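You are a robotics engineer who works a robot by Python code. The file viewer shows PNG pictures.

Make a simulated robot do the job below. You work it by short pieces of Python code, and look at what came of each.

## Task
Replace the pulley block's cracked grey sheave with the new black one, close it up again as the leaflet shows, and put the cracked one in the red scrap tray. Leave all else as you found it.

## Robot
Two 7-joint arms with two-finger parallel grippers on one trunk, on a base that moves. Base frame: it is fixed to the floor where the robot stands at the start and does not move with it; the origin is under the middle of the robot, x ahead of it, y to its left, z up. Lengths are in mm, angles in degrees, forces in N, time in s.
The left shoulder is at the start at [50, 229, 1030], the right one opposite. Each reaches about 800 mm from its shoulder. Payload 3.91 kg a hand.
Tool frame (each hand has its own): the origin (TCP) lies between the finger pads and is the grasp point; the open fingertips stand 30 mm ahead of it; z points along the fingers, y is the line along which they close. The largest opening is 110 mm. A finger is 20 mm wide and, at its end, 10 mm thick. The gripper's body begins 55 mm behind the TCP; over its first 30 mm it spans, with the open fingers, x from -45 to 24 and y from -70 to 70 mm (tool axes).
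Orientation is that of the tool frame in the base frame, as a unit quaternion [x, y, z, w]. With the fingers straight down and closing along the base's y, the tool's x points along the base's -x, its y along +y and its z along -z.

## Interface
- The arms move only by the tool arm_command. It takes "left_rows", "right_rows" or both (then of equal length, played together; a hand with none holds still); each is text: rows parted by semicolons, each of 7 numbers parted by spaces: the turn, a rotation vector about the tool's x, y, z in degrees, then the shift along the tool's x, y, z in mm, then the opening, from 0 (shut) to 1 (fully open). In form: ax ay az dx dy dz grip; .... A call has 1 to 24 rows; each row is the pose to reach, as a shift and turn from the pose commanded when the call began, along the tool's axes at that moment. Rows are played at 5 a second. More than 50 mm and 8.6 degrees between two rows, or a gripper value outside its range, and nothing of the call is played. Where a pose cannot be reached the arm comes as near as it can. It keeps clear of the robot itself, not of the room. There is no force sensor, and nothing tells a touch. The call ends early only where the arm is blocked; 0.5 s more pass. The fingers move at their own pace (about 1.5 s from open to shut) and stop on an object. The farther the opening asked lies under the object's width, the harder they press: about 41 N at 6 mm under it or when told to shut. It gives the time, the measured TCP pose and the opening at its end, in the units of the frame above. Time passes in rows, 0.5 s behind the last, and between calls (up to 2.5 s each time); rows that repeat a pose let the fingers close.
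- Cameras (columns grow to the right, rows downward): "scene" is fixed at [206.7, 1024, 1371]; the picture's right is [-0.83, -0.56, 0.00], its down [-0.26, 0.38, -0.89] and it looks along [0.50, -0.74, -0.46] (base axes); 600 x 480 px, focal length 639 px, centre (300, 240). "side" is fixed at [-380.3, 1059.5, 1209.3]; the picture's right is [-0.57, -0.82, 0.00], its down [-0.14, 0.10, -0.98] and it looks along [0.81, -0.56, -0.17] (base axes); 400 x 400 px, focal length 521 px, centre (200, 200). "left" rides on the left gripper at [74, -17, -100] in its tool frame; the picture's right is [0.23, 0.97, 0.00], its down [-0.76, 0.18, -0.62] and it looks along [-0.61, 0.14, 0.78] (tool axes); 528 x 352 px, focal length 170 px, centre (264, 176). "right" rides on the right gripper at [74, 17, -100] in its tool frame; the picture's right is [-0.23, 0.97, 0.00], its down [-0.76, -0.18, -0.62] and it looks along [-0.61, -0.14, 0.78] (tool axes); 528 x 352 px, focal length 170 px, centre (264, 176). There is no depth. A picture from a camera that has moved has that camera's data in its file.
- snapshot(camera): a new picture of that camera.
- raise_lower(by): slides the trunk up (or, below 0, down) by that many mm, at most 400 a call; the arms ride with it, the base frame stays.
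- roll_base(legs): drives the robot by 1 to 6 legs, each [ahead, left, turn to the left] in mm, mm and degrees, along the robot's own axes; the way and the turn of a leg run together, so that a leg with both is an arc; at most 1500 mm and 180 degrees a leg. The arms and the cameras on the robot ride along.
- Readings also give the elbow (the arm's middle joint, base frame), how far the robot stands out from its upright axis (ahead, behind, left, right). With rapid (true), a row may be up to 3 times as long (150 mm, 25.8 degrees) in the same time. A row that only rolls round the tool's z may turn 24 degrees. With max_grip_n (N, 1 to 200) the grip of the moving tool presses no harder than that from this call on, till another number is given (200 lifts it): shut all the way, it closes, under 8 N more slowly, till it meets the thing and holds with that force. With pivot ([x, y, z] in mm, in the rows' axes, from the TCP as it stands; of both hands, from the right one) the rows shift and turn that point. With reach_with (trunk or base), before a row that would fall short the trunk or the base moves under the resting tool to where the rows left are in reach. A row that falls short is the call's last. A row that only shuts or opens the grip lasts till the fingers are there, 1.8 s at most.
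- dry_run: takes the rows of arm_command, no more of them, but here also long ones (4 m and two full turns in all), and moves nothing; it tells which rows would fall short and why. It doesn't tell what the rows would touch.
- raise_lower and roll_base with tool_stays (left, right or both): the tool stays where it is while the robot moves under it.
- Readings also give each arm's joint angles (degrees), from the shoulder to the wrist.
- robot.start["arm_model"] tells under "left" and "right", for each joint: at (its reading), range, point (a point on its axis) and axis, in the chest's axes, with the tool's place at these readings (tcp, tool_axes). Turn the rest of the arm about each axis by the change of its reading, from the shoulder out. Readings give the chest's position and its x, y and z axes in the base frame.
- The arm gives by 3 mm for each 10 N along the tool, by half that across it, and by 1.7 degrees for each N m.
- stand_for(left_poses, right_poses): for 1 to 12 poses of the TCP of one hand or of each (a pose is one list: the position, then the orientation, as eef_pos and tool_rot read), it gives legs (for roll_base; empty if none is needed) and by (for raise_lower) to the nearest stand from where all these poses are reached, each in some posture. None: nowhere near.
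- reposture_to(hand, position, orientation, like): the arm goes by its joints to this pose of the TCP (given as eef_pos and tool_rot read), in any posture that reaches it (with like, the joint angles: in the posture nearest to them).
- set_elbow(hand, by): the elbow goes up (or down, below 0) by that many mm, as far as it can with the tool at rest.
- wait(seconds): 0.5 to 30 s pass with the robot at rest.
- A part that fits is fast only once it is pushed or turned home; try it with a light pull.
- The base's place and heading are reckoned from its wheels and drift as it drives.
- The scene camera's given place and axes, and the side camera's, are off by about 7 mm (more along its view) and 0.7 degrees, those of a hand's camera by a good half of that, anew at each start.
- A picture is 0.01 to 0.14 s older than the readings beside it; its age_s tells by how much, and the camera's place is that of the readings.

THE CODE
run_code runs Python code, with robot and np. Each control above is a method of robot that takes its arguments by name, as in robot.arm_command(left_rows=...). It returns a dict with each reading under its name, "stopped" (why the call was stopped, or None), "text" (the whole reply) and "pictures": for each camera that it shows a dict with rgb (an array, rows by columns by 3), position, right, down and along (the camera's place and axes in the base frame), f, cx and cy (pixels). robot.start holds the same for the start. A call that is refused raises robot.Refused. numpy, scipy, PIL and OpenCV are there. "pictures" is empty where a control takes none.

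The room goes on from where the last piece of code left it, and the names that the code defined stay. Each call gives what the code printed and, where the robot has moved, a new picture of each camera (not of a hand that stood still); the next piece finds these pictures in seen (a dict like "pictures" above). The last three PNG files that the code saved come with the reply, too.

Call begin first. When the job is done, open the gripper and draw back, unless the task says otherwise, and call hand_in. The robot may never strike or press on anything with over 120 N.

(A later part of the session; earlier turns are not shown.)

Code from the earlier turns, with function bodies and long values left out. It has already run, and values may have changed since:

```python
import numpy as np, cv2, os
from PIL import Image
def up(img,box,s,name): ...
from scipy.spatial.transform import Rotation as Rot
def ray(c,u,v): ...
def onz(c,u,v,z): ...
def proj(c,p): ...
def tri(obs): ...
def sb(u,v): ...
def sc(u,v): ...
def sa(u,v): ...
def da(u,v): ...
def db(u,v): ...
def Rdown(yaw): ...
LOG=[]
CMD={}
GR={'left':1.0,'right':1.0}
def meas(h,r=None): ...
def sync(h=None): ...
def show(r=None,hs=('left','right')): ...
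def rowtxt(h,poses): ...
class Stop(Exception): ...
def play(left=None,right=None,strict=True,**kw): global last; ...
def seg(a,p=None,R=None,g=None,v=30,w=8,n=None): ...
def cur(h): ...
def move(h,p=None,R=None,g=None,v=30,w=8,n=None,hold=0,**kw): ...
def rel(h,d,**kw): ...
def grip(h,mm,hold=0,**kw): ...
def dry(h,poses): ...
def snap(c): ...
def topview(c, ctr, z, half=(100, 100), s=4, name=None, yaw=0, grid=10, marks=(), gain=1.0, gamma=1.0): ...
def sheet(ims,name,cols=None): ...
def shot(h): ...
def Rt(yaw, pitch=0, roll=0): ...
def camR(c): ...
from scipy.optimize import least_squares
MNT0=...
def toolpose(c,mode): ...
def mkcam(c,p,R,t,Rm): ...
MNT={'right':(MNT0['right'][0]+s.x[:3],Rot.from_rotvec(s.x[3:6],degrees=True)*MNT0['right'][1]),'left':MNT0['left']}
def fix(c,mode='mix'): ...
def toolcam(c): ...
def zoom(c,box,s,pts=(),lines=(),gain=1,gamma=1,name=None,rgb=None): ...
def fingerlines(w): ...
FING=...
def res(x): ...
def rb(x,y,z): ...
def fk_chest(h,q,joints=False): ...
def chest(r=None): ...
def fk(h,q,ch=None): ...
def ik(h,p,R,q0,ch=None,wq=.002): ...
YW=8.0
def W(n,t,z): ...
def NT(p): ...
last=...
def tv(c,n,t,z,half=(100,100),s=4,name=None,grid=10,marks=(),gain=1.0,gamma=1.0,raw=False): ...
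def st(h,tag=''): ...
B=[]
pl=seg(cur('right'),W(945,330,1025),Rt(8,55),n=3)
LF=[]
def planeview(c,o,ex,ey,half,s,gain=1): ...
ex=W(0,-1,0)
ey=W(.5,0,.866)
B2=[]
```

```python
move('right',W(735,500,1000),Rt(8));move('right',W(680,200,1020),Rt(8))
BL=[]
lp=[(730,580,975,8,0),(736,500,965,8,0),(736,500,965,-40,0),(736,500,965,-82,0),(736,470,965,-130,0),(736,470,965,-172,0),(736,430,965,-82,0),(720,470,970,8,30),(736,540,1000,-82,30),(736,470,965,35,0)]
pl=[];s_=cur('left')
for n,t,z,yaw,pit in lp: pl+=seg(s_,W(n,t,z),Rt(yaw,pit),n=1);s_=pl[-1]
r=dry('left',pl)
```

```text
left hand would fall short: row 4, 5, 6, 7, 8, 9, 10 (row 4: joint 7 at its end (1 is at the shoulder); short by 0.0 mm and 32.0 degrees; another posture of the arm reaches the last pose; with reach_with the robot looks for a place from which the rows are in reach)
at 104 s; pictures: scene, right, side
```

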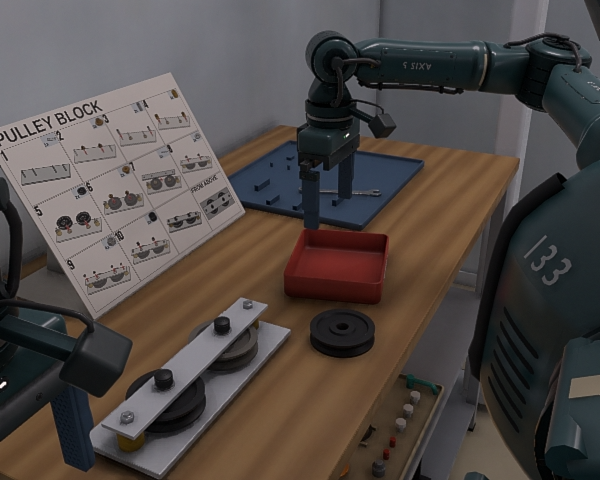

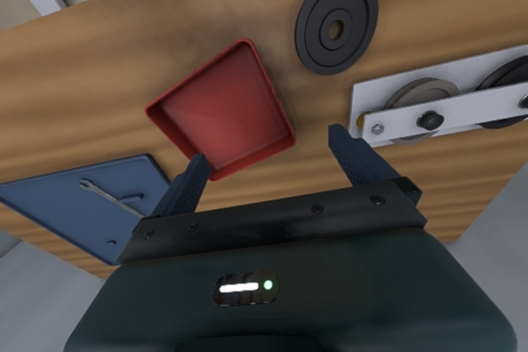

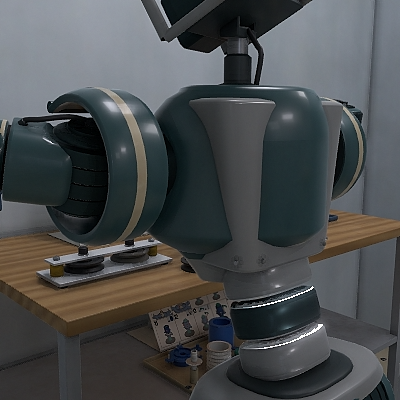

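```python
lp=[(730,580,975,8,0),(736,500,965,8,0),(736,470,965,-25,0),(715,470,970,8,30),(736,500,965,50,0),(736,540,965,98,0),(736,500,965,145,0),(736,480,965,188,0),(736,480,965,230,0),(736,480,1010,140,0),(736,480,1010,50,0),(736,480,1010,8,15)]
pl=[];s_=cur('left')
for n,t,z,yaw,pit in lp: pl+=seg(s_,W(n,t,z),Rt(yaw,pit),n=1);s_=pl[-1]
r=dry('left',pl)
if 'every row' in r['text']:
    for n,t,z,yaw,pit in lp:
        move('left',W(n,t,z),Rt(yaw,pit),hold=3);BL.append(shot('left'));show(hs=['left'])
    sheet([tv(fix(c),736,472,896,(35,160),2.5,grid=0) for c in BL],'a.png',2)
```

```text
every row is in reach
left p [641.8 676.6 976.2] err [-0.38  0.65  1.2 ] rerr [-0.22 -0.13  0.15] w 109.9 q [96.7, 14.2, -95.8, 80.5, -83.0, 86.9, -114.4]
left p [659.5 597.9 965.3] err [0.25 0.33 0.3 ] rerr [-0.22 -0.13  0.15] w 109.9 q [94.9, -0.4, -95.5, 65.9, -83.3, 86.8, -114.4]
left p [663.4 568.2 964.5] err [-0.03  0.34 -0.5 ] rerr [-0.14 -0.09  0.04] w 109.9 q [93.9, -6.5, -94.3, 58.6, -84.1, 87.9, -148.5]
left p [642.2 564.9 970.7] err [-0.43 -0.03  0.7 ] rerr [-0.14  0.02  0.03] w 109.9 q [101.6, -1.1, -103.3, 89.7, -108.8, 77.3, -85.2]
left p [659.  597.2 966.2] err [-0.25 -0.37  1.2 ] rerr [-0.16 -0.2   0.16] w 109.9 q [94.1, -0.5, -93.7, 65.6, -84.8, 88.1, -72.4]
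left p [653.7 637.9 965.1] err [0.02 0.72 0.1 ] rerr [-0.15 -0.17 -0.13] w 109.9 q [94.9, 7.0, -94.7, 73.2, -84.1, 87.3, -24.7]
left p [658.7 598.1 964.5] err [-0.55  0.53 -0.5 ] rerr [-0.22  0.07  0.2 ] w 109.9 q [95.2, -0.6, -95.5, 65.3, -82.8, 87.1, 22.2]
left p [661.8 578.7 965.5] err [-0.23  0.94  0.5 ] rerr [-0.11 -0.01  0.26] w 109.9 q [95.7, -4.4, -96.6, 61.3, -81.5, 86.5, 64.8]
left p [662.  578.4 965.2] err [-0.03  0.64  0.2 ] rerr [-0.21 -0.1   0.05] w 109.9 q [96.5, -4.6, -98.0, 61.3, -80.2, 85.5, 106.7]
left p [ 662.2  579.2 1009.4] err [ 0.17  1.44 -0.6 ] rerr [-0.18  0.19  0.23] w 109.9 q [98.6, -4.8, -91.9, 59.7, -81.0, 92.0, 16.2]
left p [ 661.6  578.3 1010.9] err [-0.43  0.54  0.9 ] rerr [0.1  0.05 0.16] w 109.9 q [97.0, -4.8, -89.4, 59.8, -84.0, 93.6, -73.5]
left p [ 661.9  578.3 1010.7] err [-0.13  0.54  0.7 ] rerr [ 0.12  0.03 -0.12] w 109.9 q [99.5, -0.6, -92.9, 74.9, -94.6, 85.9, -104.7]
at 130 s; pictures: scene, left, side, a.png
```

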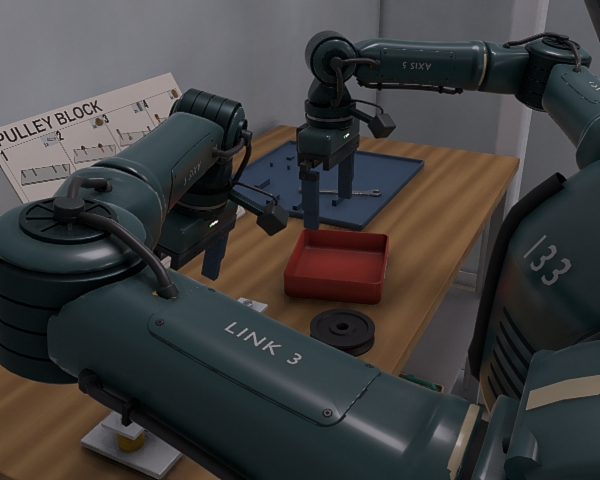

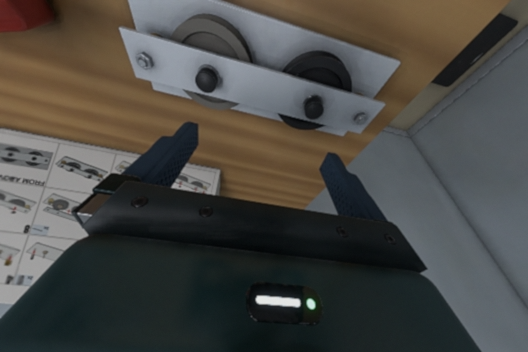

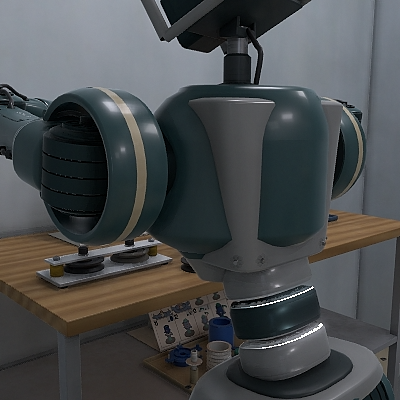

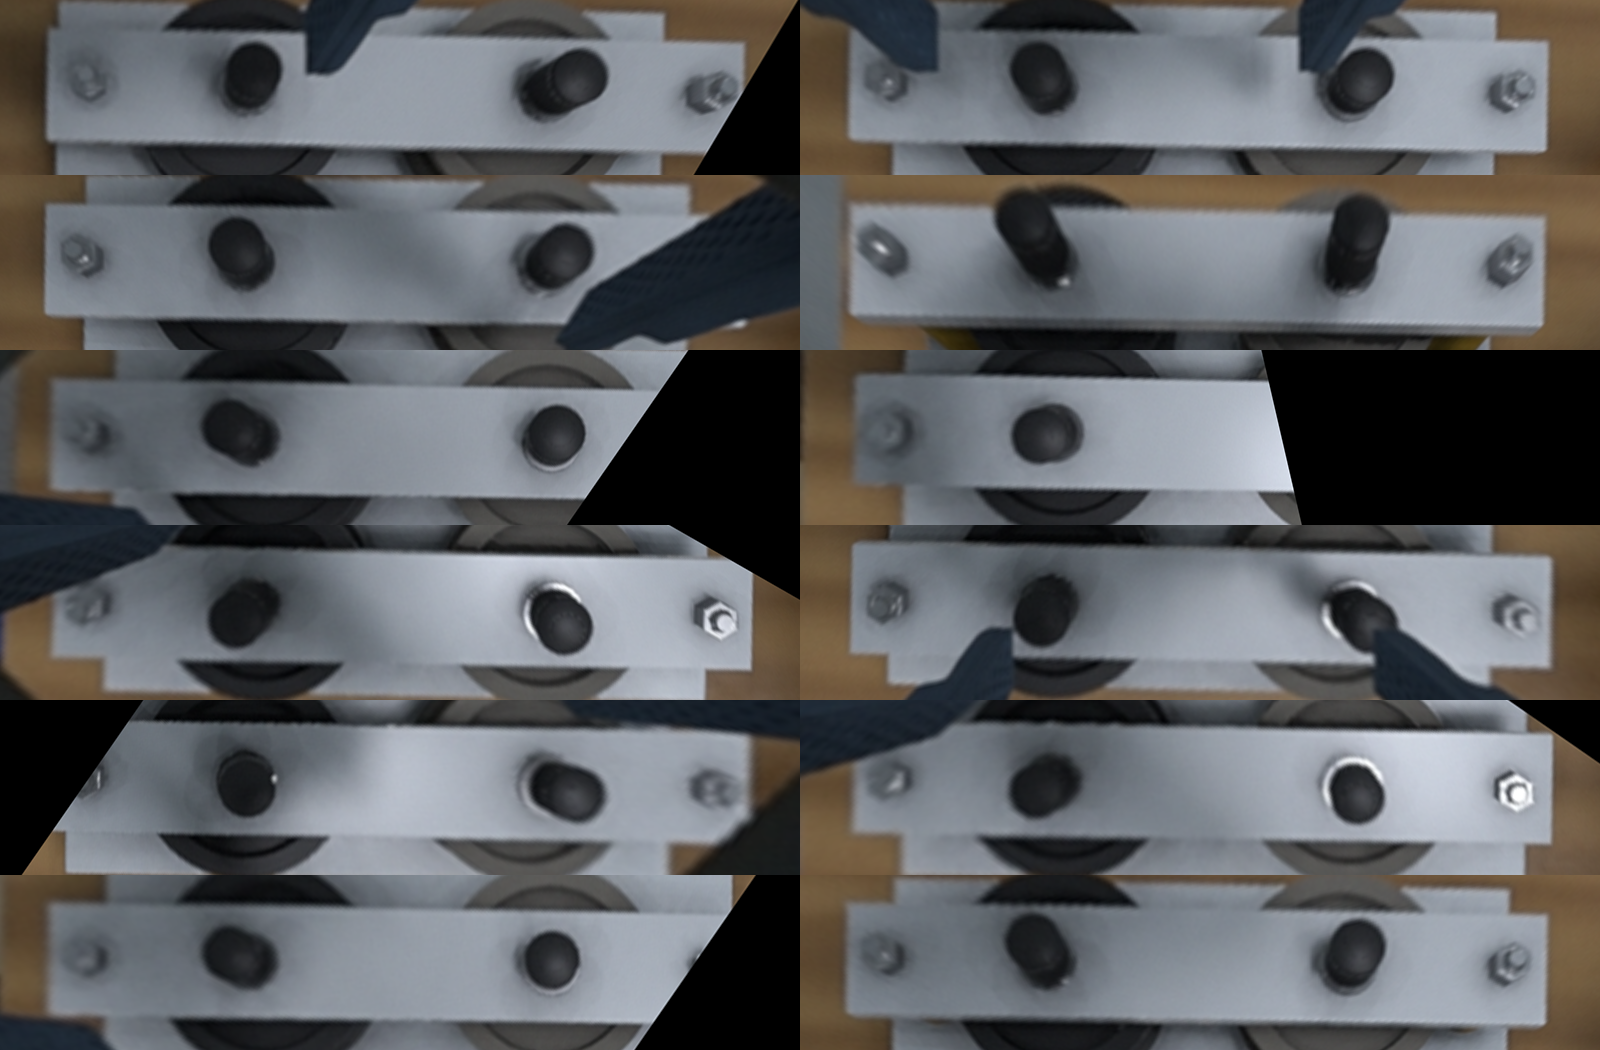

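```python
from scipy.ndimage import map_coordinates, gaussian_filter1d
from scipy.spatial import ConvexHull
def gmask(c,w=None,margin=3):
    tc=toolcam(c);w=c['w'] if w is None else w
    m=np.zeros((352,528),np.uint8)
    boxes=[]
    for sg in (-1,1):
        boxes.append([(x,sg*y,z) for x in(-10.5,10.5) for y in (w/2,w/2+10.5) for z in (0,30.5)])
        boxes.append([(x,sg*y,z) for x in(-12,12) for y in (w/2,w/2+19) for z in (-56,10)])
    boxes.append([(x,y,z) for x in(-45,25) for y in (-82,82) for z in (-85,-52)])
    for b in boxes:
        uv=proj(tc,np.array(b,float));cv2.fillConvexPoly(m,cv2.convexHull(uv.astype(np.int32)),1)
    m[255:]=1
    return cv2.dilate(m,np.ones((2*margin+1,)*2,np.uint8))>0
def samp(img,uv): return map_coordinates(img,[uv[...,1]-.5,uv[...,0]-.5],order=1,mode='nearest')
def rectedges(ctr,yaw,hw,hl,step=6):
    # ctr in n,t,z ; yaw deg relative to table frame
    a=np.radians(yaw);en=W(np.cos(a),np.sin(a),0);et=W(-np.sin(a),np.cos(a),0);o=W(*ctr)
    E=[]
    for sg in (-1,1):
        for s_ in np.arange(-hl+5,hl-4,step): E.append((o+sg*hw*en+s_*et,sg*en,et,0 if sg<0 else 1))
        for s_ in np.arange(-hw+4,hw-3,step/2): E.append((o+sg*hl*et+s_*en,sg*et,en,2 if sg<0 else 3))
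    return E
def findedges(c,E,rng=3.5,con=.3,occl=True,pol=1,ch=2):
    img=c['rgb'][...,ch].astype(float);m=gmask(c);out=[]
    d=np.arange(-rng-2,rng+2.01,.2);tt=np.linspace(-2,2,5)
    for p,nn,tg,k in E:
        if occl and (c['position']-p)@nn>8: continue
        Pw=p+d[:,None,None]*nn+tt[None,:,None]*tg
        if ((Pw-c['position'])@c['along']).min()<20: continue
        uv=proj(c,Pw)
        if uv[...,0].min()<1 or uv[...,0].max()>527 or uv[...,1].min()<1 or uv[...,1].max()>351: continue
        if m[uv[...,1].astype(int),uv[...,0].astype(int)].any(): continue
        pr=samp(img,uv).mean(1);g=-pol*gaussian_filter1d(pr,2.5,order=1)
        i=10+np.argmax(g[10:-10])
        a,b=pr[max(i-10,0)],pr[min(i+10,len(pr)-1)]
        if pol*(a-b)<con*max(a,b) or i in (10,len(g)-11): continue
        dd=d[i]+.2*.5*(g[i-1]-g[i+1])/(g[i-1]-2*g[i]+g[i+1])
        out.append((proj(c,p+dd*nn),k))
    return out
def onzv(c,uv,z):
    d=c['along']+np.outer((uv[:,0]-c['cx'])/c['f'],c['right'])+np.outer((uv[:,1]-c['cy'])/c['f'],c['down'])
    return c['position']+d*((z-c['position'][2])/d[:,2])[:,None]
def rectres(c,ob,ctr,yaw,hw,hl):
    uv=np.array([o[0] for o in ob]);k=np.array([o[1] for o in ob])
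    q=onzv(c,uv,ctr[2])-W(*ctr);a=np.radians(yaw);u=q@W(np.cos(a),np.sin(a),0);v=q@W(-np.sin(a),np.cos(a),0)
    return np.choose(k,[-u-hw,u-hw,-v-hl,v-hl])
c=toolcam(BL[6])
sheet([zoom(c,(140,110,220,190),8,lines=fingerlines(109.9),gain=1.5),zoom(c,(300,140,380,220),8,lines=fingerlines(109.9),gain=1.5)],'a.png',2)
PL={}
def calib(h,views,fing=True):
    TP=[toolpose(c,'mix') for c in views];N=len(views)
    x=np.r_[MNT[h][0]-MNT0[h][0],(MNT[h][1]*MNT0[h][1].inv()).as_rotvec(degrees=True),736.6,472.5,896,-.9,22,140,np.zeros(3*N)]
    def cams(x):
        t=MNT0[h][0]+x[:3];Rm=Rot.from_rotvec(x[3:6],degrees=True)*MNT0[h][1]
        return t,Rm,[mkcam(c,TP[i][0]+x[12+3*i:15+3*i],TP[i][1],t,Rm) for i,c in enumerate(views)]
    for it in range(2):
        E=rectedges(x[6:9],x[9],x[10],x[11]);obs=[findedges(c,E,rng=3.5 if it==0 else 1.5) for c in cams(x)[2]]
        def f(x):
            t,Rm,cs=cams(x);o=[rectres(c,ob,x[6:9],x[9],x[10],x[11])/.4 for c,ob in zip(cs,obs) if ob]
            if fing and h in FING:
                cc=mkcam(views[0],np.zeros(3),Rot.identity(),t,Rm);o+=[(proj(cc,X)-uv)/.3 for X,uv in FING[h]]
            return np.r_[np.concatenate(o),x[:3]/4,x[3:6]/.5,x[12:]/.3]
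        s=least_squares(f,x,loss='soft_l1');x=s.x
    print(h,x[:12],'rms',np.median(np.abs(s.fun))*.4*1.48,[len(o) for o in obs]);print(np.sqrt(np.diag(np.linalg.inv(s.jac.T@s.jac)))[:12]);print(x[12:].reshape(-1,3).std(0))
    return x,cams(x)[:2]
xr,mr=calib('right',B+B2);xr0,_=calib('right',B+B2,False)
xl,ml=calib('left',BL)
```

```text
right [  0.59   0.48  -4.46   0.11   0.25   0.34 736.84 472.53 897.09  -0.89  22.05 139.59] rms 0.13915671936646787 [39, 41, 40, 50, 32, 38, 51, 40, 43, 24, 45, 25, 41]
[0.38 0.26 0.48 0.06 0.11 0.08 0.14 0.16 0.51 0.09 0.07 0.21]
[0.4 0.4 0.2]
right [  1.2    0.72  -0.08   0.13   0.15   0.3  736.89 472.58 892.4   -0.85  22.09 139.89] rms 0.1379253464575136 [39, 41, 40, 50, 33, 38, 52, 41, 42, 24, 45, 26, 41]
[0.45 0.31 4.   0.06 0.11 0.09 0.15 0.18 4.02 0.1  0.08 0.29]
[0.36 0.36 0.22]
left [ -2.8    0.99  -2.21   0.34   0.31   0.15 736.64 472.43 897.23  -1.12  22.36 140.32] rms 0.13398096039123777 [41, 39, 38, 64, 35, 55, 41, 42, 23, 43, 38, 53]
[0.43 0.4  0.89 0.08 0.08 0.1  0.14 0.16 0.73 0.1  0.12 0.52]
[0.24 0.2  0.25]
at 130 s; pictures: a.png
```

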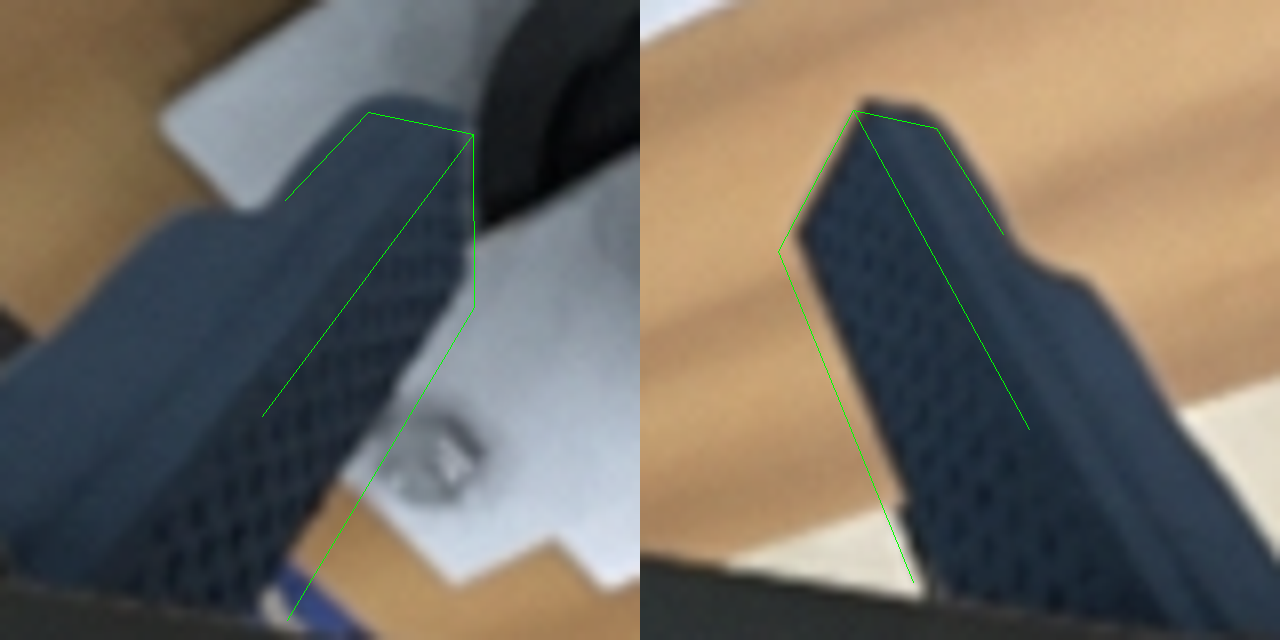

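```python
MNT['right']=mr
FING['left']=[((10,-54.95,30),(198.1,124.1)),((-10,-54.95,30),(198.2,145.3)),((10,54.95,30),(327.75,152.5)),((-10,54.95,30),(319.6,169.1))]
xl,ml=calib('left',BL);MNT['left']=ml
BC=np.array([736.8,472.5]);BY=-0.95;ZP=897.1
def stud(i,z=ZP):
    s_=[-123,-60,60,123][i];a=np.radians(BY)
    return np.array([BC[0]-np.sin(a)*s_,BC[1]+np.cos(a)*s_,z])
print([stud(i) for i in range(4)])
# low view: camera on the far side of the hand is not needed; pitch hand forward so that its camera hangs low
def campos(h,p,R): return p+R.apply(MNT[h][0])
for p,R in ((W(700,500,985),Rt(-20,50)),(W(690,560,975),Rt(-35,60))):
    print(NT(campos('left',p,R)),NT(p+R.apply([0,0,-190])));dry('left',seg(cur('left'),p,R,n=2))
```

```text
left [ -3.31   1.43  -0.11   0.39   0.34   0.16 736.67 472.51 896.5   -1.1   22.17 139.22] rms 0.13408641336473465 [41, 39, 37, 64, 34, 53, 39, 41, 23, 43, 39, 52]
[0.4  0.39 0.65 0.08 0.08 0.1  0.14 0.15 0.65 0.11 0.14 0.59]
[0.3  0.31 0.31]
[array([734.76, 349.52, 897.1 ]), array([735.81, 412.51, 897.1 ]), array([737.79, 532.49, 897.1 ]), array([738.84, 595.48, 897.1 ])]
[584.86 543.59 995.2 ] [ 571.49  568.33 1107.13]
every row is in reach
[590.12 631.85 963.83] [ 569.66  672.22 1070.  ]
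every row is in reach
at 130 s; pictures: scene, side
```

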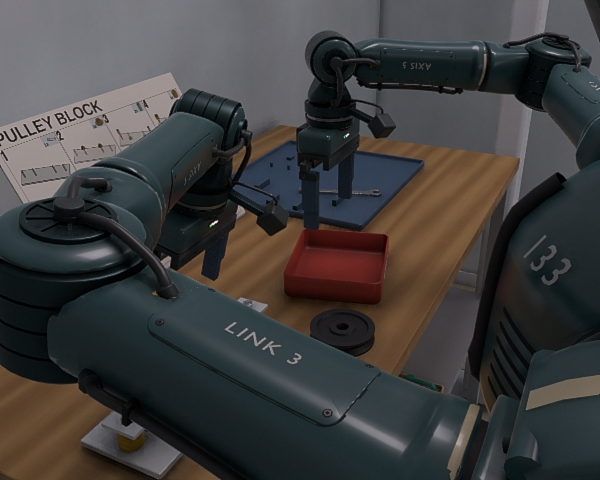

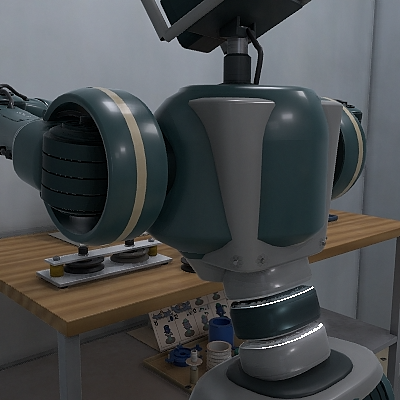

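```python
pl=seg(cur('left'),W(740,540,1020),Rt(0,68),n=2);pl+=seg(pl[-1],W(765,560,968),n=1);pl+=seg(pl[-1],W(765,400,968),Rt(-8,68),n=1)
r=dry('left',pl)
if 'every row' in r['text']:
    SV=[]
    move('left',W(740,540,1020),Rt(0,68));print(last['left_elbow'])
    move('left',W(765,560,968),hold=2);SV.append(fix(shot('left')));print(last['left_elbow'])
    move('left',W(765,400,968),Rt(-8,68),hold=2);SV.append(fix(shot('left')));print(last['left_elbow'])
    for c,t,nm in zip(SV,(560,390),'ab'):
        I=planeview(c,W(737,t,895),W(0,-1,0),W(0,0,1),(80,40),9,1.4);I.save(nm+'.png')
```

```text
every row is in reach
[458.6, 912.9, 1211.2]
[462.4, 924.2, 1178.9]
[479.9, 798.4, 1155.6]
at 134 s; pictures: scene, left, side, a.png, b.png
```

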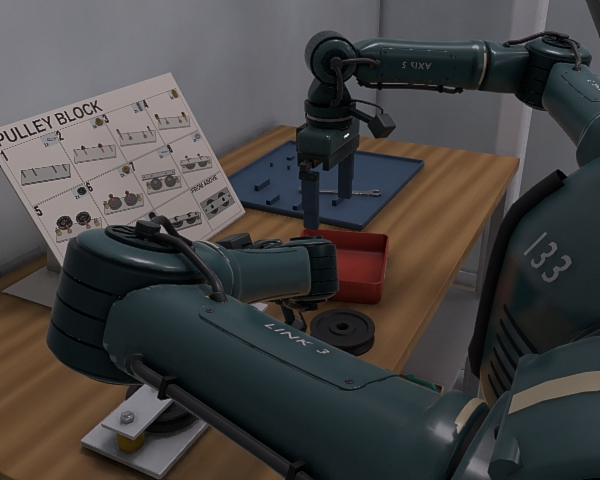

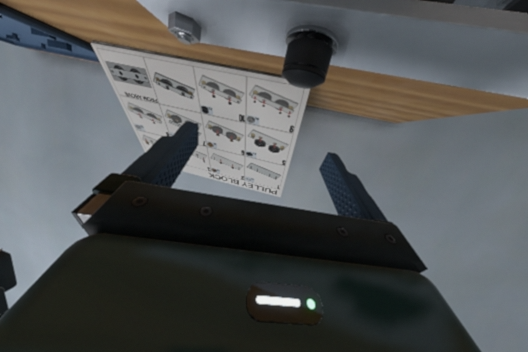

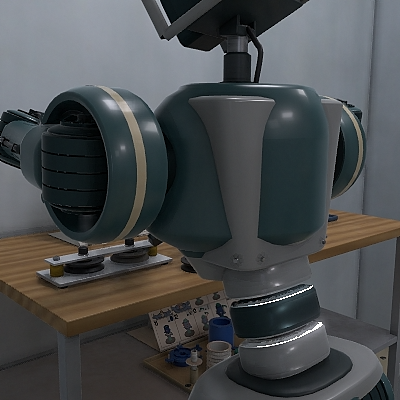

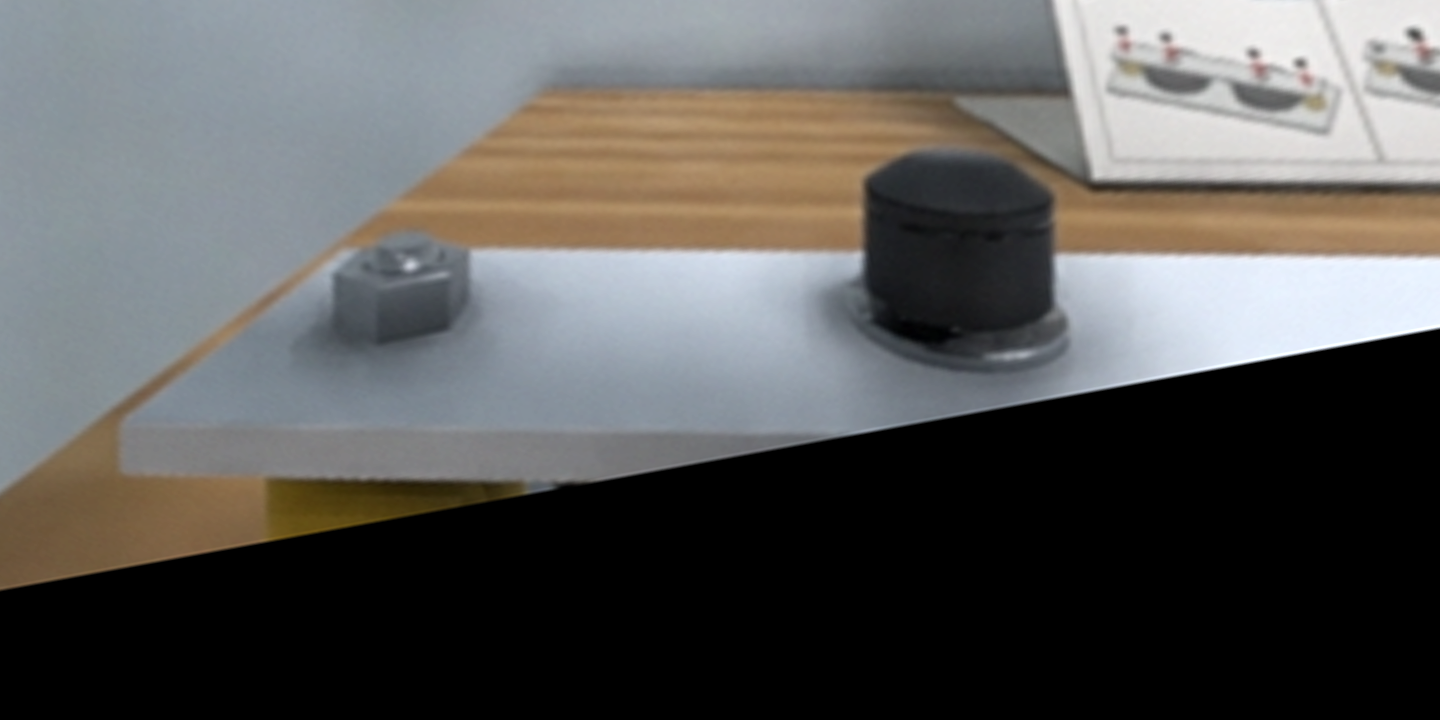

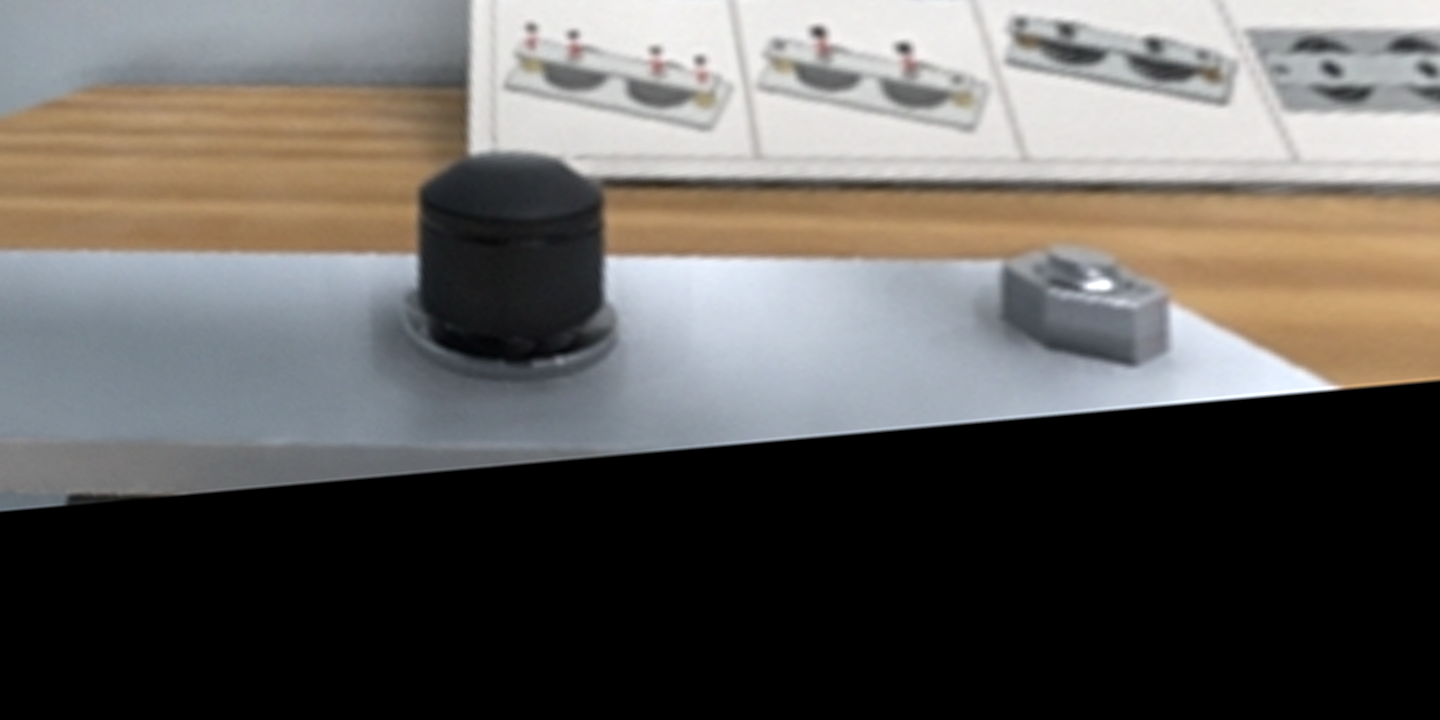

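```python
move('left',W(720,450,1020),Rt(0,60));move('left',W(680,800,1020),Rt(8,60))
pl=seg(cur('left'),W(680,860,880),Rt(8,75),n=2);r=dry('left',pl)
move('left',W(680,860,880),Rt(8,75));print(last['left_elbow'],last['left_joint angles'])
last=robot.set_elbow(hand='left',by=-200);print(last['text'])
```

```text
left hand would fall short: row 1, 2 (row 1: joint 4, 5 at its end (1 is at the shoulder); short by 56.0 mm and 6.0 degrees; another posture of the arm reaches the last pose; with reach_with the robot looks for a place from which the rows are in reach)
[239.8, 1119.5, 1157.1] [101.9, 72.1, -115.7, 142.4, -163.2, 67.3, -88.9]
t: 141.6
left_eef_pos: [561.9, 894.5, 1001.2]
left_tool_rot: [-0.057, 0.856, 0.037, 0.512]
left_grip_width: 109.9
left_joint angles: [16.2, 52.7, -20.5, 142.2, -163.7, 78.5, -129.9]
left_elbow: [207.0, 1065.9, 962.2]
right_eef_pos: [646.0, 294.4, 1018.3]
right_tool_rot: [-0.07, 0.998, 0.002, -0.001]
right_grip_width: 110.4
right_joint angles: [107.5, 67.4, -99.8, 101.2, -82.1, 94.8, -146.1]
right_elbow: [413.8, 110.0, 1182.8]
trunk travel left (down, up): [-363.0, 140.0]
robot x, y, heading: [152.8, 581.9, 8.4]
stands out: [489.0, 295.0, 542.0, 571.0]
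chest position: [156.3, 583.8, 1142.6]
chest axes: [[0.9893, 0.146, -0.0002], [-0.146, 0.9893, 0.0002], [0.0002, -0.0001, 1.0]]
at 142 s; pictures: scene, left, side
```

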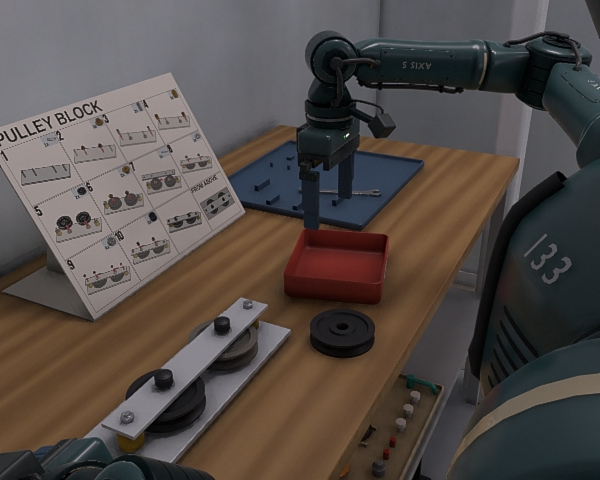

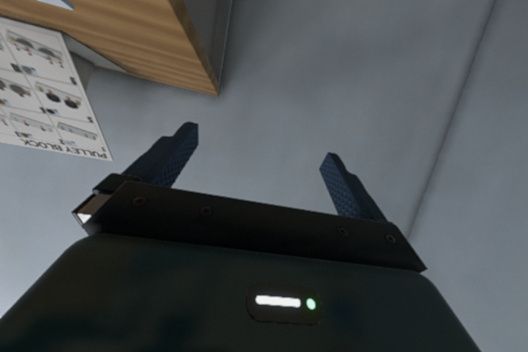

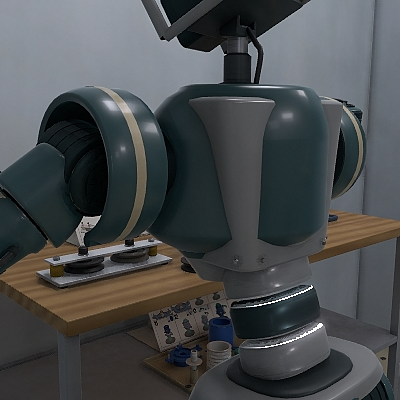

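```python
def play(left=None,right=None,strict=True,**kw):
    global last
    d={k:v for k,v in (('left',left),('right',right)) if v}
    n=max(len(v) for v in d.values())
    for k in d: d[k]=list(d[k])+[d[k][-1]]*(n-len(d[k]))
    for i in range(0,n,24):
        a={k+'_rows':rowtxt(k,v[i:i+24]) for k,v in d.items()}
        r=robot.arm_command(**a,**kw);last=r
        for k,v in d.items():
            p,R,g=v[i:i+24][-1];CMD[k]=(np.array(p,float),R);GR[k]=g
            LOG.append((k,CMD[k],meas(k),r[k+'_joint angles'],r['chest position'],r['t']))
        odd=[l for l in r['text'].split('\n') if not any(l.startswith(x) for x in ('t:','left_','right_','trunk travel','robot x','stands out','chest '))]
        if r['stopped'] or odd:
            print('!!',r['stopped'],odd);show(r,list(d))
            for k in d: sync(k)
            if strict: raise Stop(str(r['stopped'])+str(odd))
            return r
    return r
sync('left')
move('left',W(740,880,950),Rt(8,60),hold=1);show(hs=['left'])
def at(i,ztip,dn=0,dt=0):
    s_=stud(i);return W(s_[0]+dn,s_[1]+dt,ztip+30)
YB=YW+BY
move('right',at(1,950),Rt(YB),g=36/110);move('right',at(1,925),v=15,hold=2);st('right')
c=fix(shot('right'))
def circ(ctr,r,n=40): return [W(ctr[0]+r*np.cos(a),ctr[1]+r*np.sin(a),ctr[2]) for a in np.linspace(0,2*np.pi,n)]
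zoom(c,(200,80,330,210),8,lines=[circ(stud(1,899.1),12),circ(stud(1,913),10)],gain=1.5,name='a.png')
```

```text
!! None ["left joints allow a turn about the tool's z of: [60.0, -360.0]"]
left p [609.8 975.8 949.8] err [-0.53  1.38 -0.2 ] rerr [-0.07 -0.08  0.17] w 109.9 q [10.6, 58.2, -16.2, 124.1, -157.5, 57.1, -134.9]
Traceback (most recent call last):
  File "code33", line 21, in <module>
    move('left',W(740,880,950),Rt(8,60),hold=1);show(hs=['left'])
    ~~~~^^^^^^^^^^^^^^^^^^^^^^^^^^^^^^^^^^^^^^^
  File "code6", line 57, in move
    return play(**{h:s},**kw)
  File "code33", line 17, in play
    if strict: raise Stop(str(r['stopped'])+str(odd))
               ^^^^^^^^^^^^^^^^^^^^^^^^^^^^^^^^^^^^^^
Stop: None["left joints allow a turn about the tool's z of: [60.0, -360.0]"]
at 143 s; pictures: scene, left, side
```

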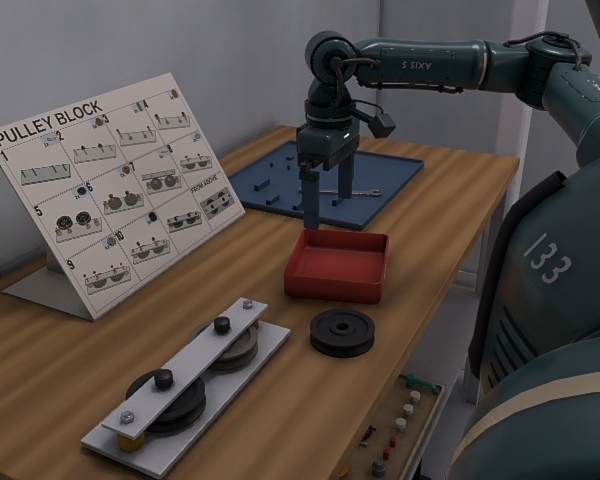

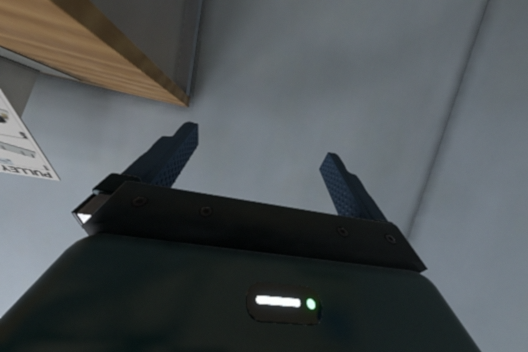

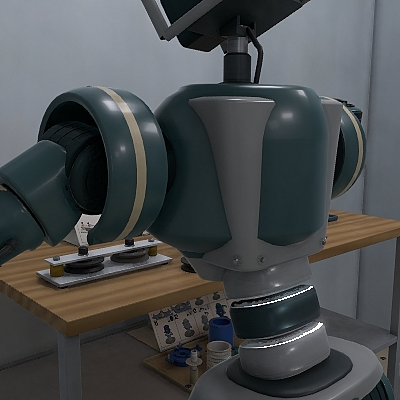

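```python
def play(left=None,right=None,strict=True,**kw):
    global last
    d={k:v for k,v in (('left',left),('right',right)) if v}
    n=max(len(v) for v in d.values())
    for k in d: d[k]=list(d[k])+[d[k][-1]]*(n-len(d[k]))
    for i in range(0,n,24):
        a={k+'_rows':rowtxt(k,v[i:i+24]) for k,v in d.items()}
        r=robot.arm_command(**a,**kw);last=r
        for k,v in d.items():
            p,R,g=v[i:i+24][-1];CMD[k]=(np.array(p,float),R);GR[k]=g
            LOG.append((k,CMD[k],meas(k),r[k+'_joint angles'],r['chest position'],r['t']))
        odd=[l for l in r['text'].split('\n') if 'joints allow' not in l and not any(l.startswith(x) for x in ('t:','left_','right_','trunk travel','robot x','stands out','chest '))]
        if odd: print('note:',odd)
        if r['stopped'] or any(('reach' in l or 'short' in l or 'blocked' in l) for l in odd):
            print('!!',r['stopped']);show(r,list(d))
            for k in d: sync(k)
            if strict: raise Stop(str(r['stopped'])+str(odd))
            return r
    return r
def at(i,ztip,dn=0,dt=0):
    s_=stud(i);return W(s_[0]+dn,s_[1]+dt,ztip+30)
YB=YW+BY
move('right',at(1,950),Rt(YB),g=36/110);move('right',at(1,925),v=15,hold=2);st('right')
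c=fix(shot('right'))
def circ(ctr,r,n=40): return [W(ctr[0]+r*np.cos(a),ctr[1]+r*np.sin(a),ctr[2]) for a in np.linspace(0,2*np.pi,n)]
zoom(c,(200,80,330,210),8,lines=[circ(stud(1,899.1),12),circ(stud(1,913),10)],gain=1.5,name='a.png')
```

```text
cmd [735.81 412.51 955.  ] meas [736.46 413.12 954.3 ] fkc [ 499.57 -146.6  -187.13] rerr [-0.11 -0.12  0.06] w 36.3 j7 -122.2 ch 1142.3
at 146 s; pictures: scene, right, side, a.png
```

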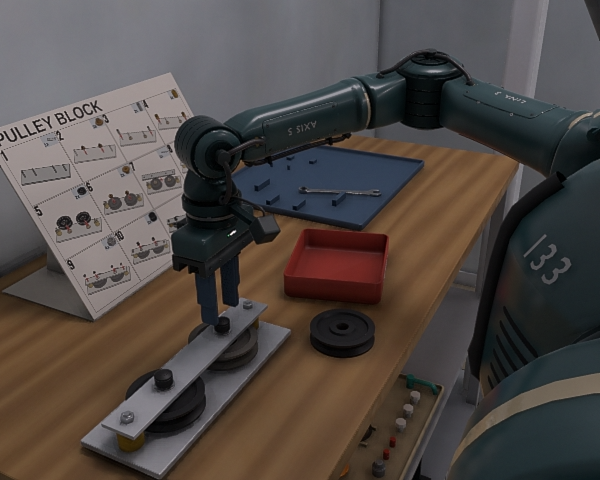

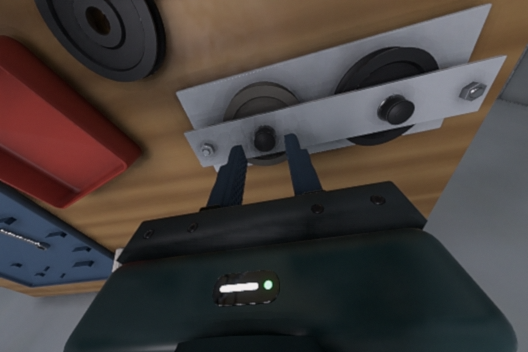

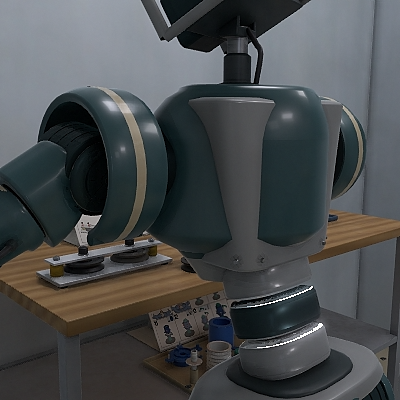

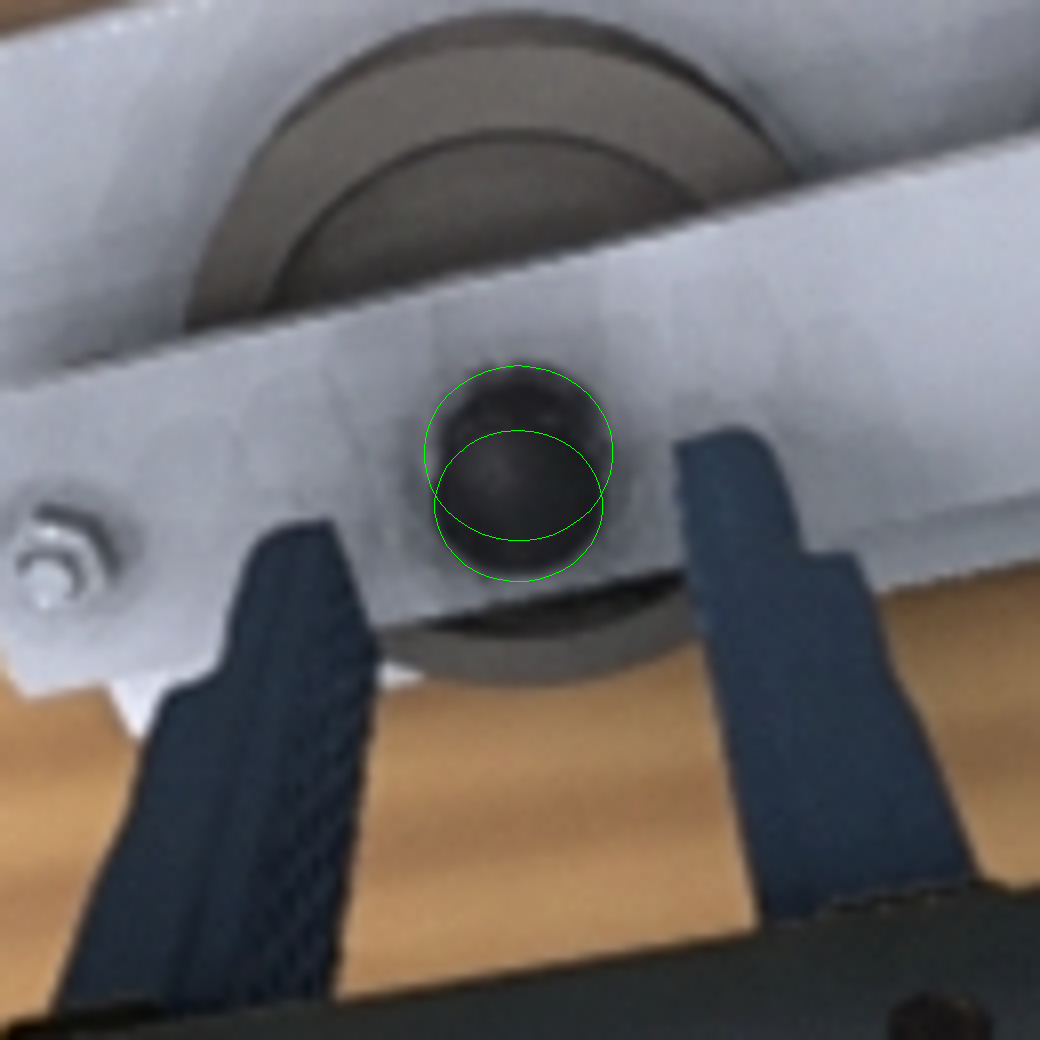

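```python
def locate(c,freez=False,z=None,verbose=True):
    x=np.r_[BC,ZP if z is None else z,BY];x0=x.copy()
    for it in range(3):
        ob=findedges(c,rectedges(x[:3],x[3],22.1,139.7),rng=(4,2,1.5)[it])
        if len(ob)<8: print('few edges',len(ob));return None
        s=least_squares(lambda x:np.r_[rectres(c,ob,x[:3],x[3],22.1,139.7)/.3,(x-x0)/[5,5,5 if freez else .01,2]],x,loss='soft_l1');x=s.x
    ks=np.bincount([o[1] for o in ob],minlength=4)
    if verbose: print('plate d(n,t,z,yaw)',x-np.r_[BC,ZP,BY],'edges',ks)
    return x
locate(c);locate(c,True)
move('right',at(1,902.5),v=6,hold=2);st('right');c=fix(shot('right'));locate(c);locate(c,True)
grip('right',10,hold=3);st('right');c1=fix(shot('right'));locate(c1,True)
rel('right',[0,0,4],v=1,hold=2);st('right');c2=fix(shot('right'));locate(c2,True)
sheet([zoom(k,(215,100,315,200),5,gain=1.5) for k in (c,c1,c2)],'a.png')
```

```text
plate d(n,t,z,yaw) [-0.37 -0.44 -0.01  0.12] edges [ 0 22 13 13]
plate d(n,t,z,yaw) [-0.07 -0.3  -0.5   0.1 ] edges [ 0 21 13 13]
 cmd [735.81 412.51 932.5 ] meas [735.54 413.05 933.6 ] fkc [ 499.73 -147.02 -209.31] rerr [-0.11 -0.12  0.06] w 36.3 j7 -122.1 ch 1142.3
plate d(n,t,z,yaw) [-0.32  0.32 -0.    0.03] edges [ 0 21 13  1]
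plate d(n,t,z,yaw) [ 0.23 -0.2  -0.78  0.03] edges [ 0 20 13  6]
 cmd [735.81 412.51 932.5 ] meas [735.54 413.05 933.5 ] fkc [ 499.36 -147.02 -210.1 ] rerr [-0.11 -0.12  0.06] w 19.8 j7 -122.1 ch 1142.3
plate d(n,t,z,yaw) [ 0.15 -0.16 -0.63 -0.01] edges [ 0 18 13  6]
 cmd [735.81 412.51 936.5 ] meas [735.53 412.25 936.7 ] fkc [ 499.17 -146.55 -205.9 ] rerr [-0.1  -0.24  0.06] w 19.8 j7 -122.1 ch 1142.3
plate d(n,t,z,yaw) [-0.07 -0.36 -1.22  0.12] edges [ 0 18 13  8]
at 150 s; pictures: scene, right, side, a.png
```

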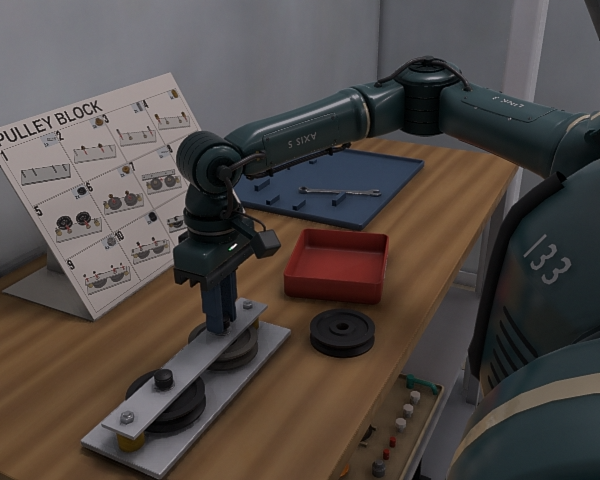

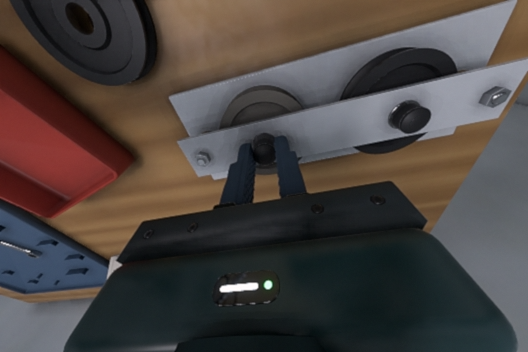

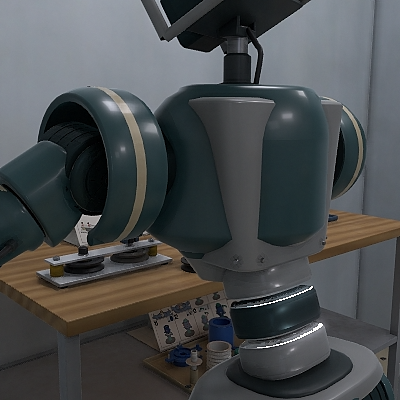

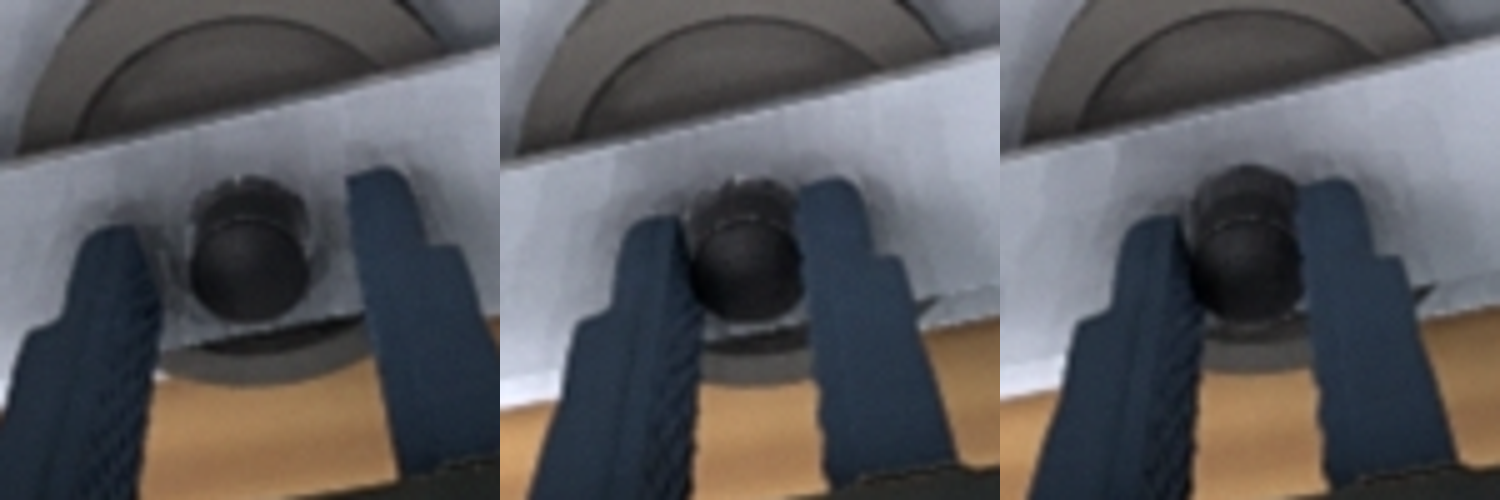

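```python
rel('right',[0,0,12],v=3);rel('right',[0,0,20],v=10,hold=2);c3=fix(shot('right'));locate(c3,True)
ZT=849.5
SLOT={'cap1':(640,420),'cap2':(640,540)}
move('right',W(*SLOT['cap1'],965));move('right',W(*SLOT['cap1'],ZT+30+10),v=20)
for dz in (4,2.5,1):
    move('right',W(*SLOT['cap1'],ZT+30+dz),v=3,hold=1);st('right')
c4=fix(shot('right'))
sheet([zoom(k,(215,90,315,190),6,gain=1.5) for k in (c3,c4)],'a.png')
```

```text
plate d(n,t,z,yaw) [ 0.26 -0.81 -0.25  0.04] edges [ 0 21 13 13]
 cmd [640.  420.  883.5] meas [640.03 420.32 883.3 ] fkc [ 403.67 -138.74 -256.04] rerr [-0.11 -0.12  0.06] w 19.8 j7 -105.2 ch 1139.4
 cmd [640. 420. 882.] meas [639.16 420.64 881.1 ] fkc [ 403.02 -137.91 -257.28] rerr [-0.11 -0.12  0.06] w 19.8 j7 -105.2 ch 1139.4
 cmd [640.  420.  880.5] meas [639.18 420.74 880.6 ] fkc [ 403.89 -138.24 -257.3 ] rerr [-0.1  -0.24  0.06] w 19.8 j7 -105.2 ch 1139.4
at 156 s; pictures: scene, right, side, a.png
```

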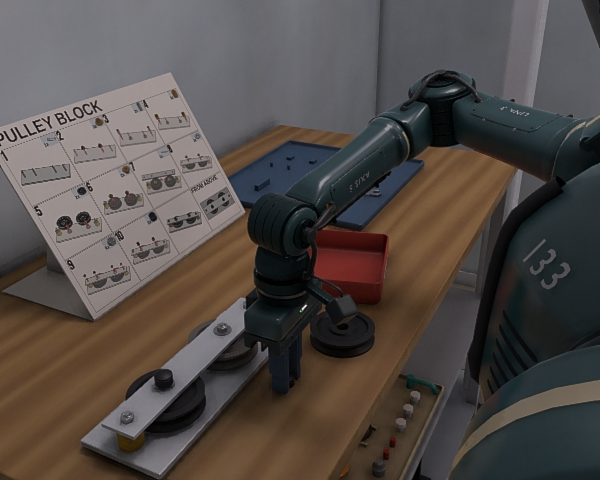

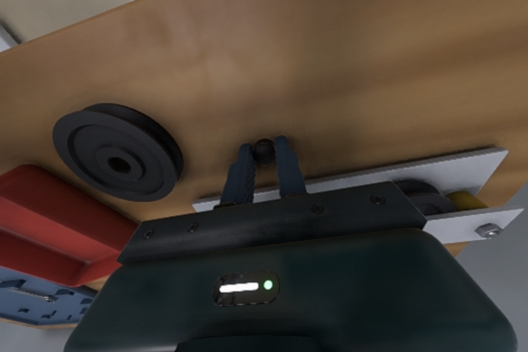

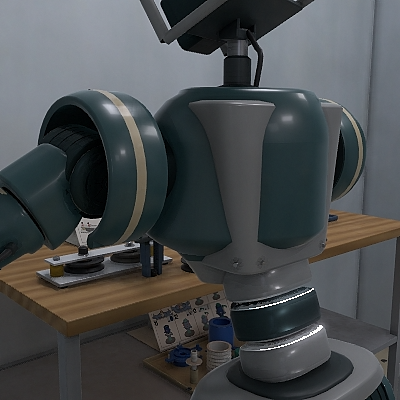

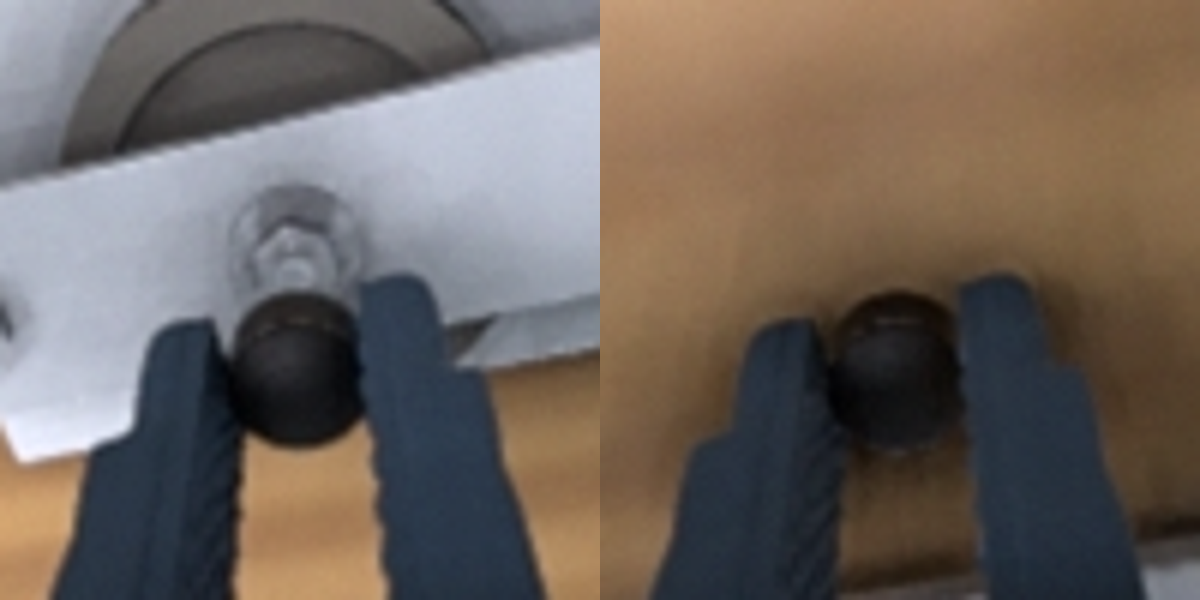

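```python
move('right',W(*SLOT['cap1'],881.3),hold=1);grip('right',36,hold=1);c5=fix(shot('right'));rel('right',[0,0,20],v=7);rel('right',[0,0,65])
move('right',at(2,935));move('right',at(2,902.5),v=8,hold=2);c=fix(shot('right'));locate(c,True)
grip('right',10,hold=3);st('right')
rel('right',[0,0,4],v=1,hold=2);st('right');c2=fix(shot('right'));x=locate(c2,True)
sheet([zoom(k,(215,90,315,190),5,gain=1.5) for k in (c5,c,c2)],'a.png')
```

```text
plate d(n,t,z,yaw) [-0.62 -0.24 -0.84 -0.01] edges [ 0 21 11 13]
 cmd [737.79 532.49 932.5 ] meas [738.11 532.66 931.8 ] fkc [ 502.55  -26.53 -209.1 ] rerr [-0.11 -0.12  0.06] w 20.1 j7 -114.5 ch 1141.8
 cmd [737.79 532.49 936.5 ] meas [737.91 534.1  937.2 ] fkc [ 502.44  -26.17 -205.67] rerr [ 0.01 -0.11  0.06] w 20.1 j7 -114.5 ch 1141.8
plate d(n,t,z,yaw) [-0.76 -0.77 -0.97 -0.01] edges [ 0 18 13 13]
at 165 s; pictures: scene, right, side, a.png
```

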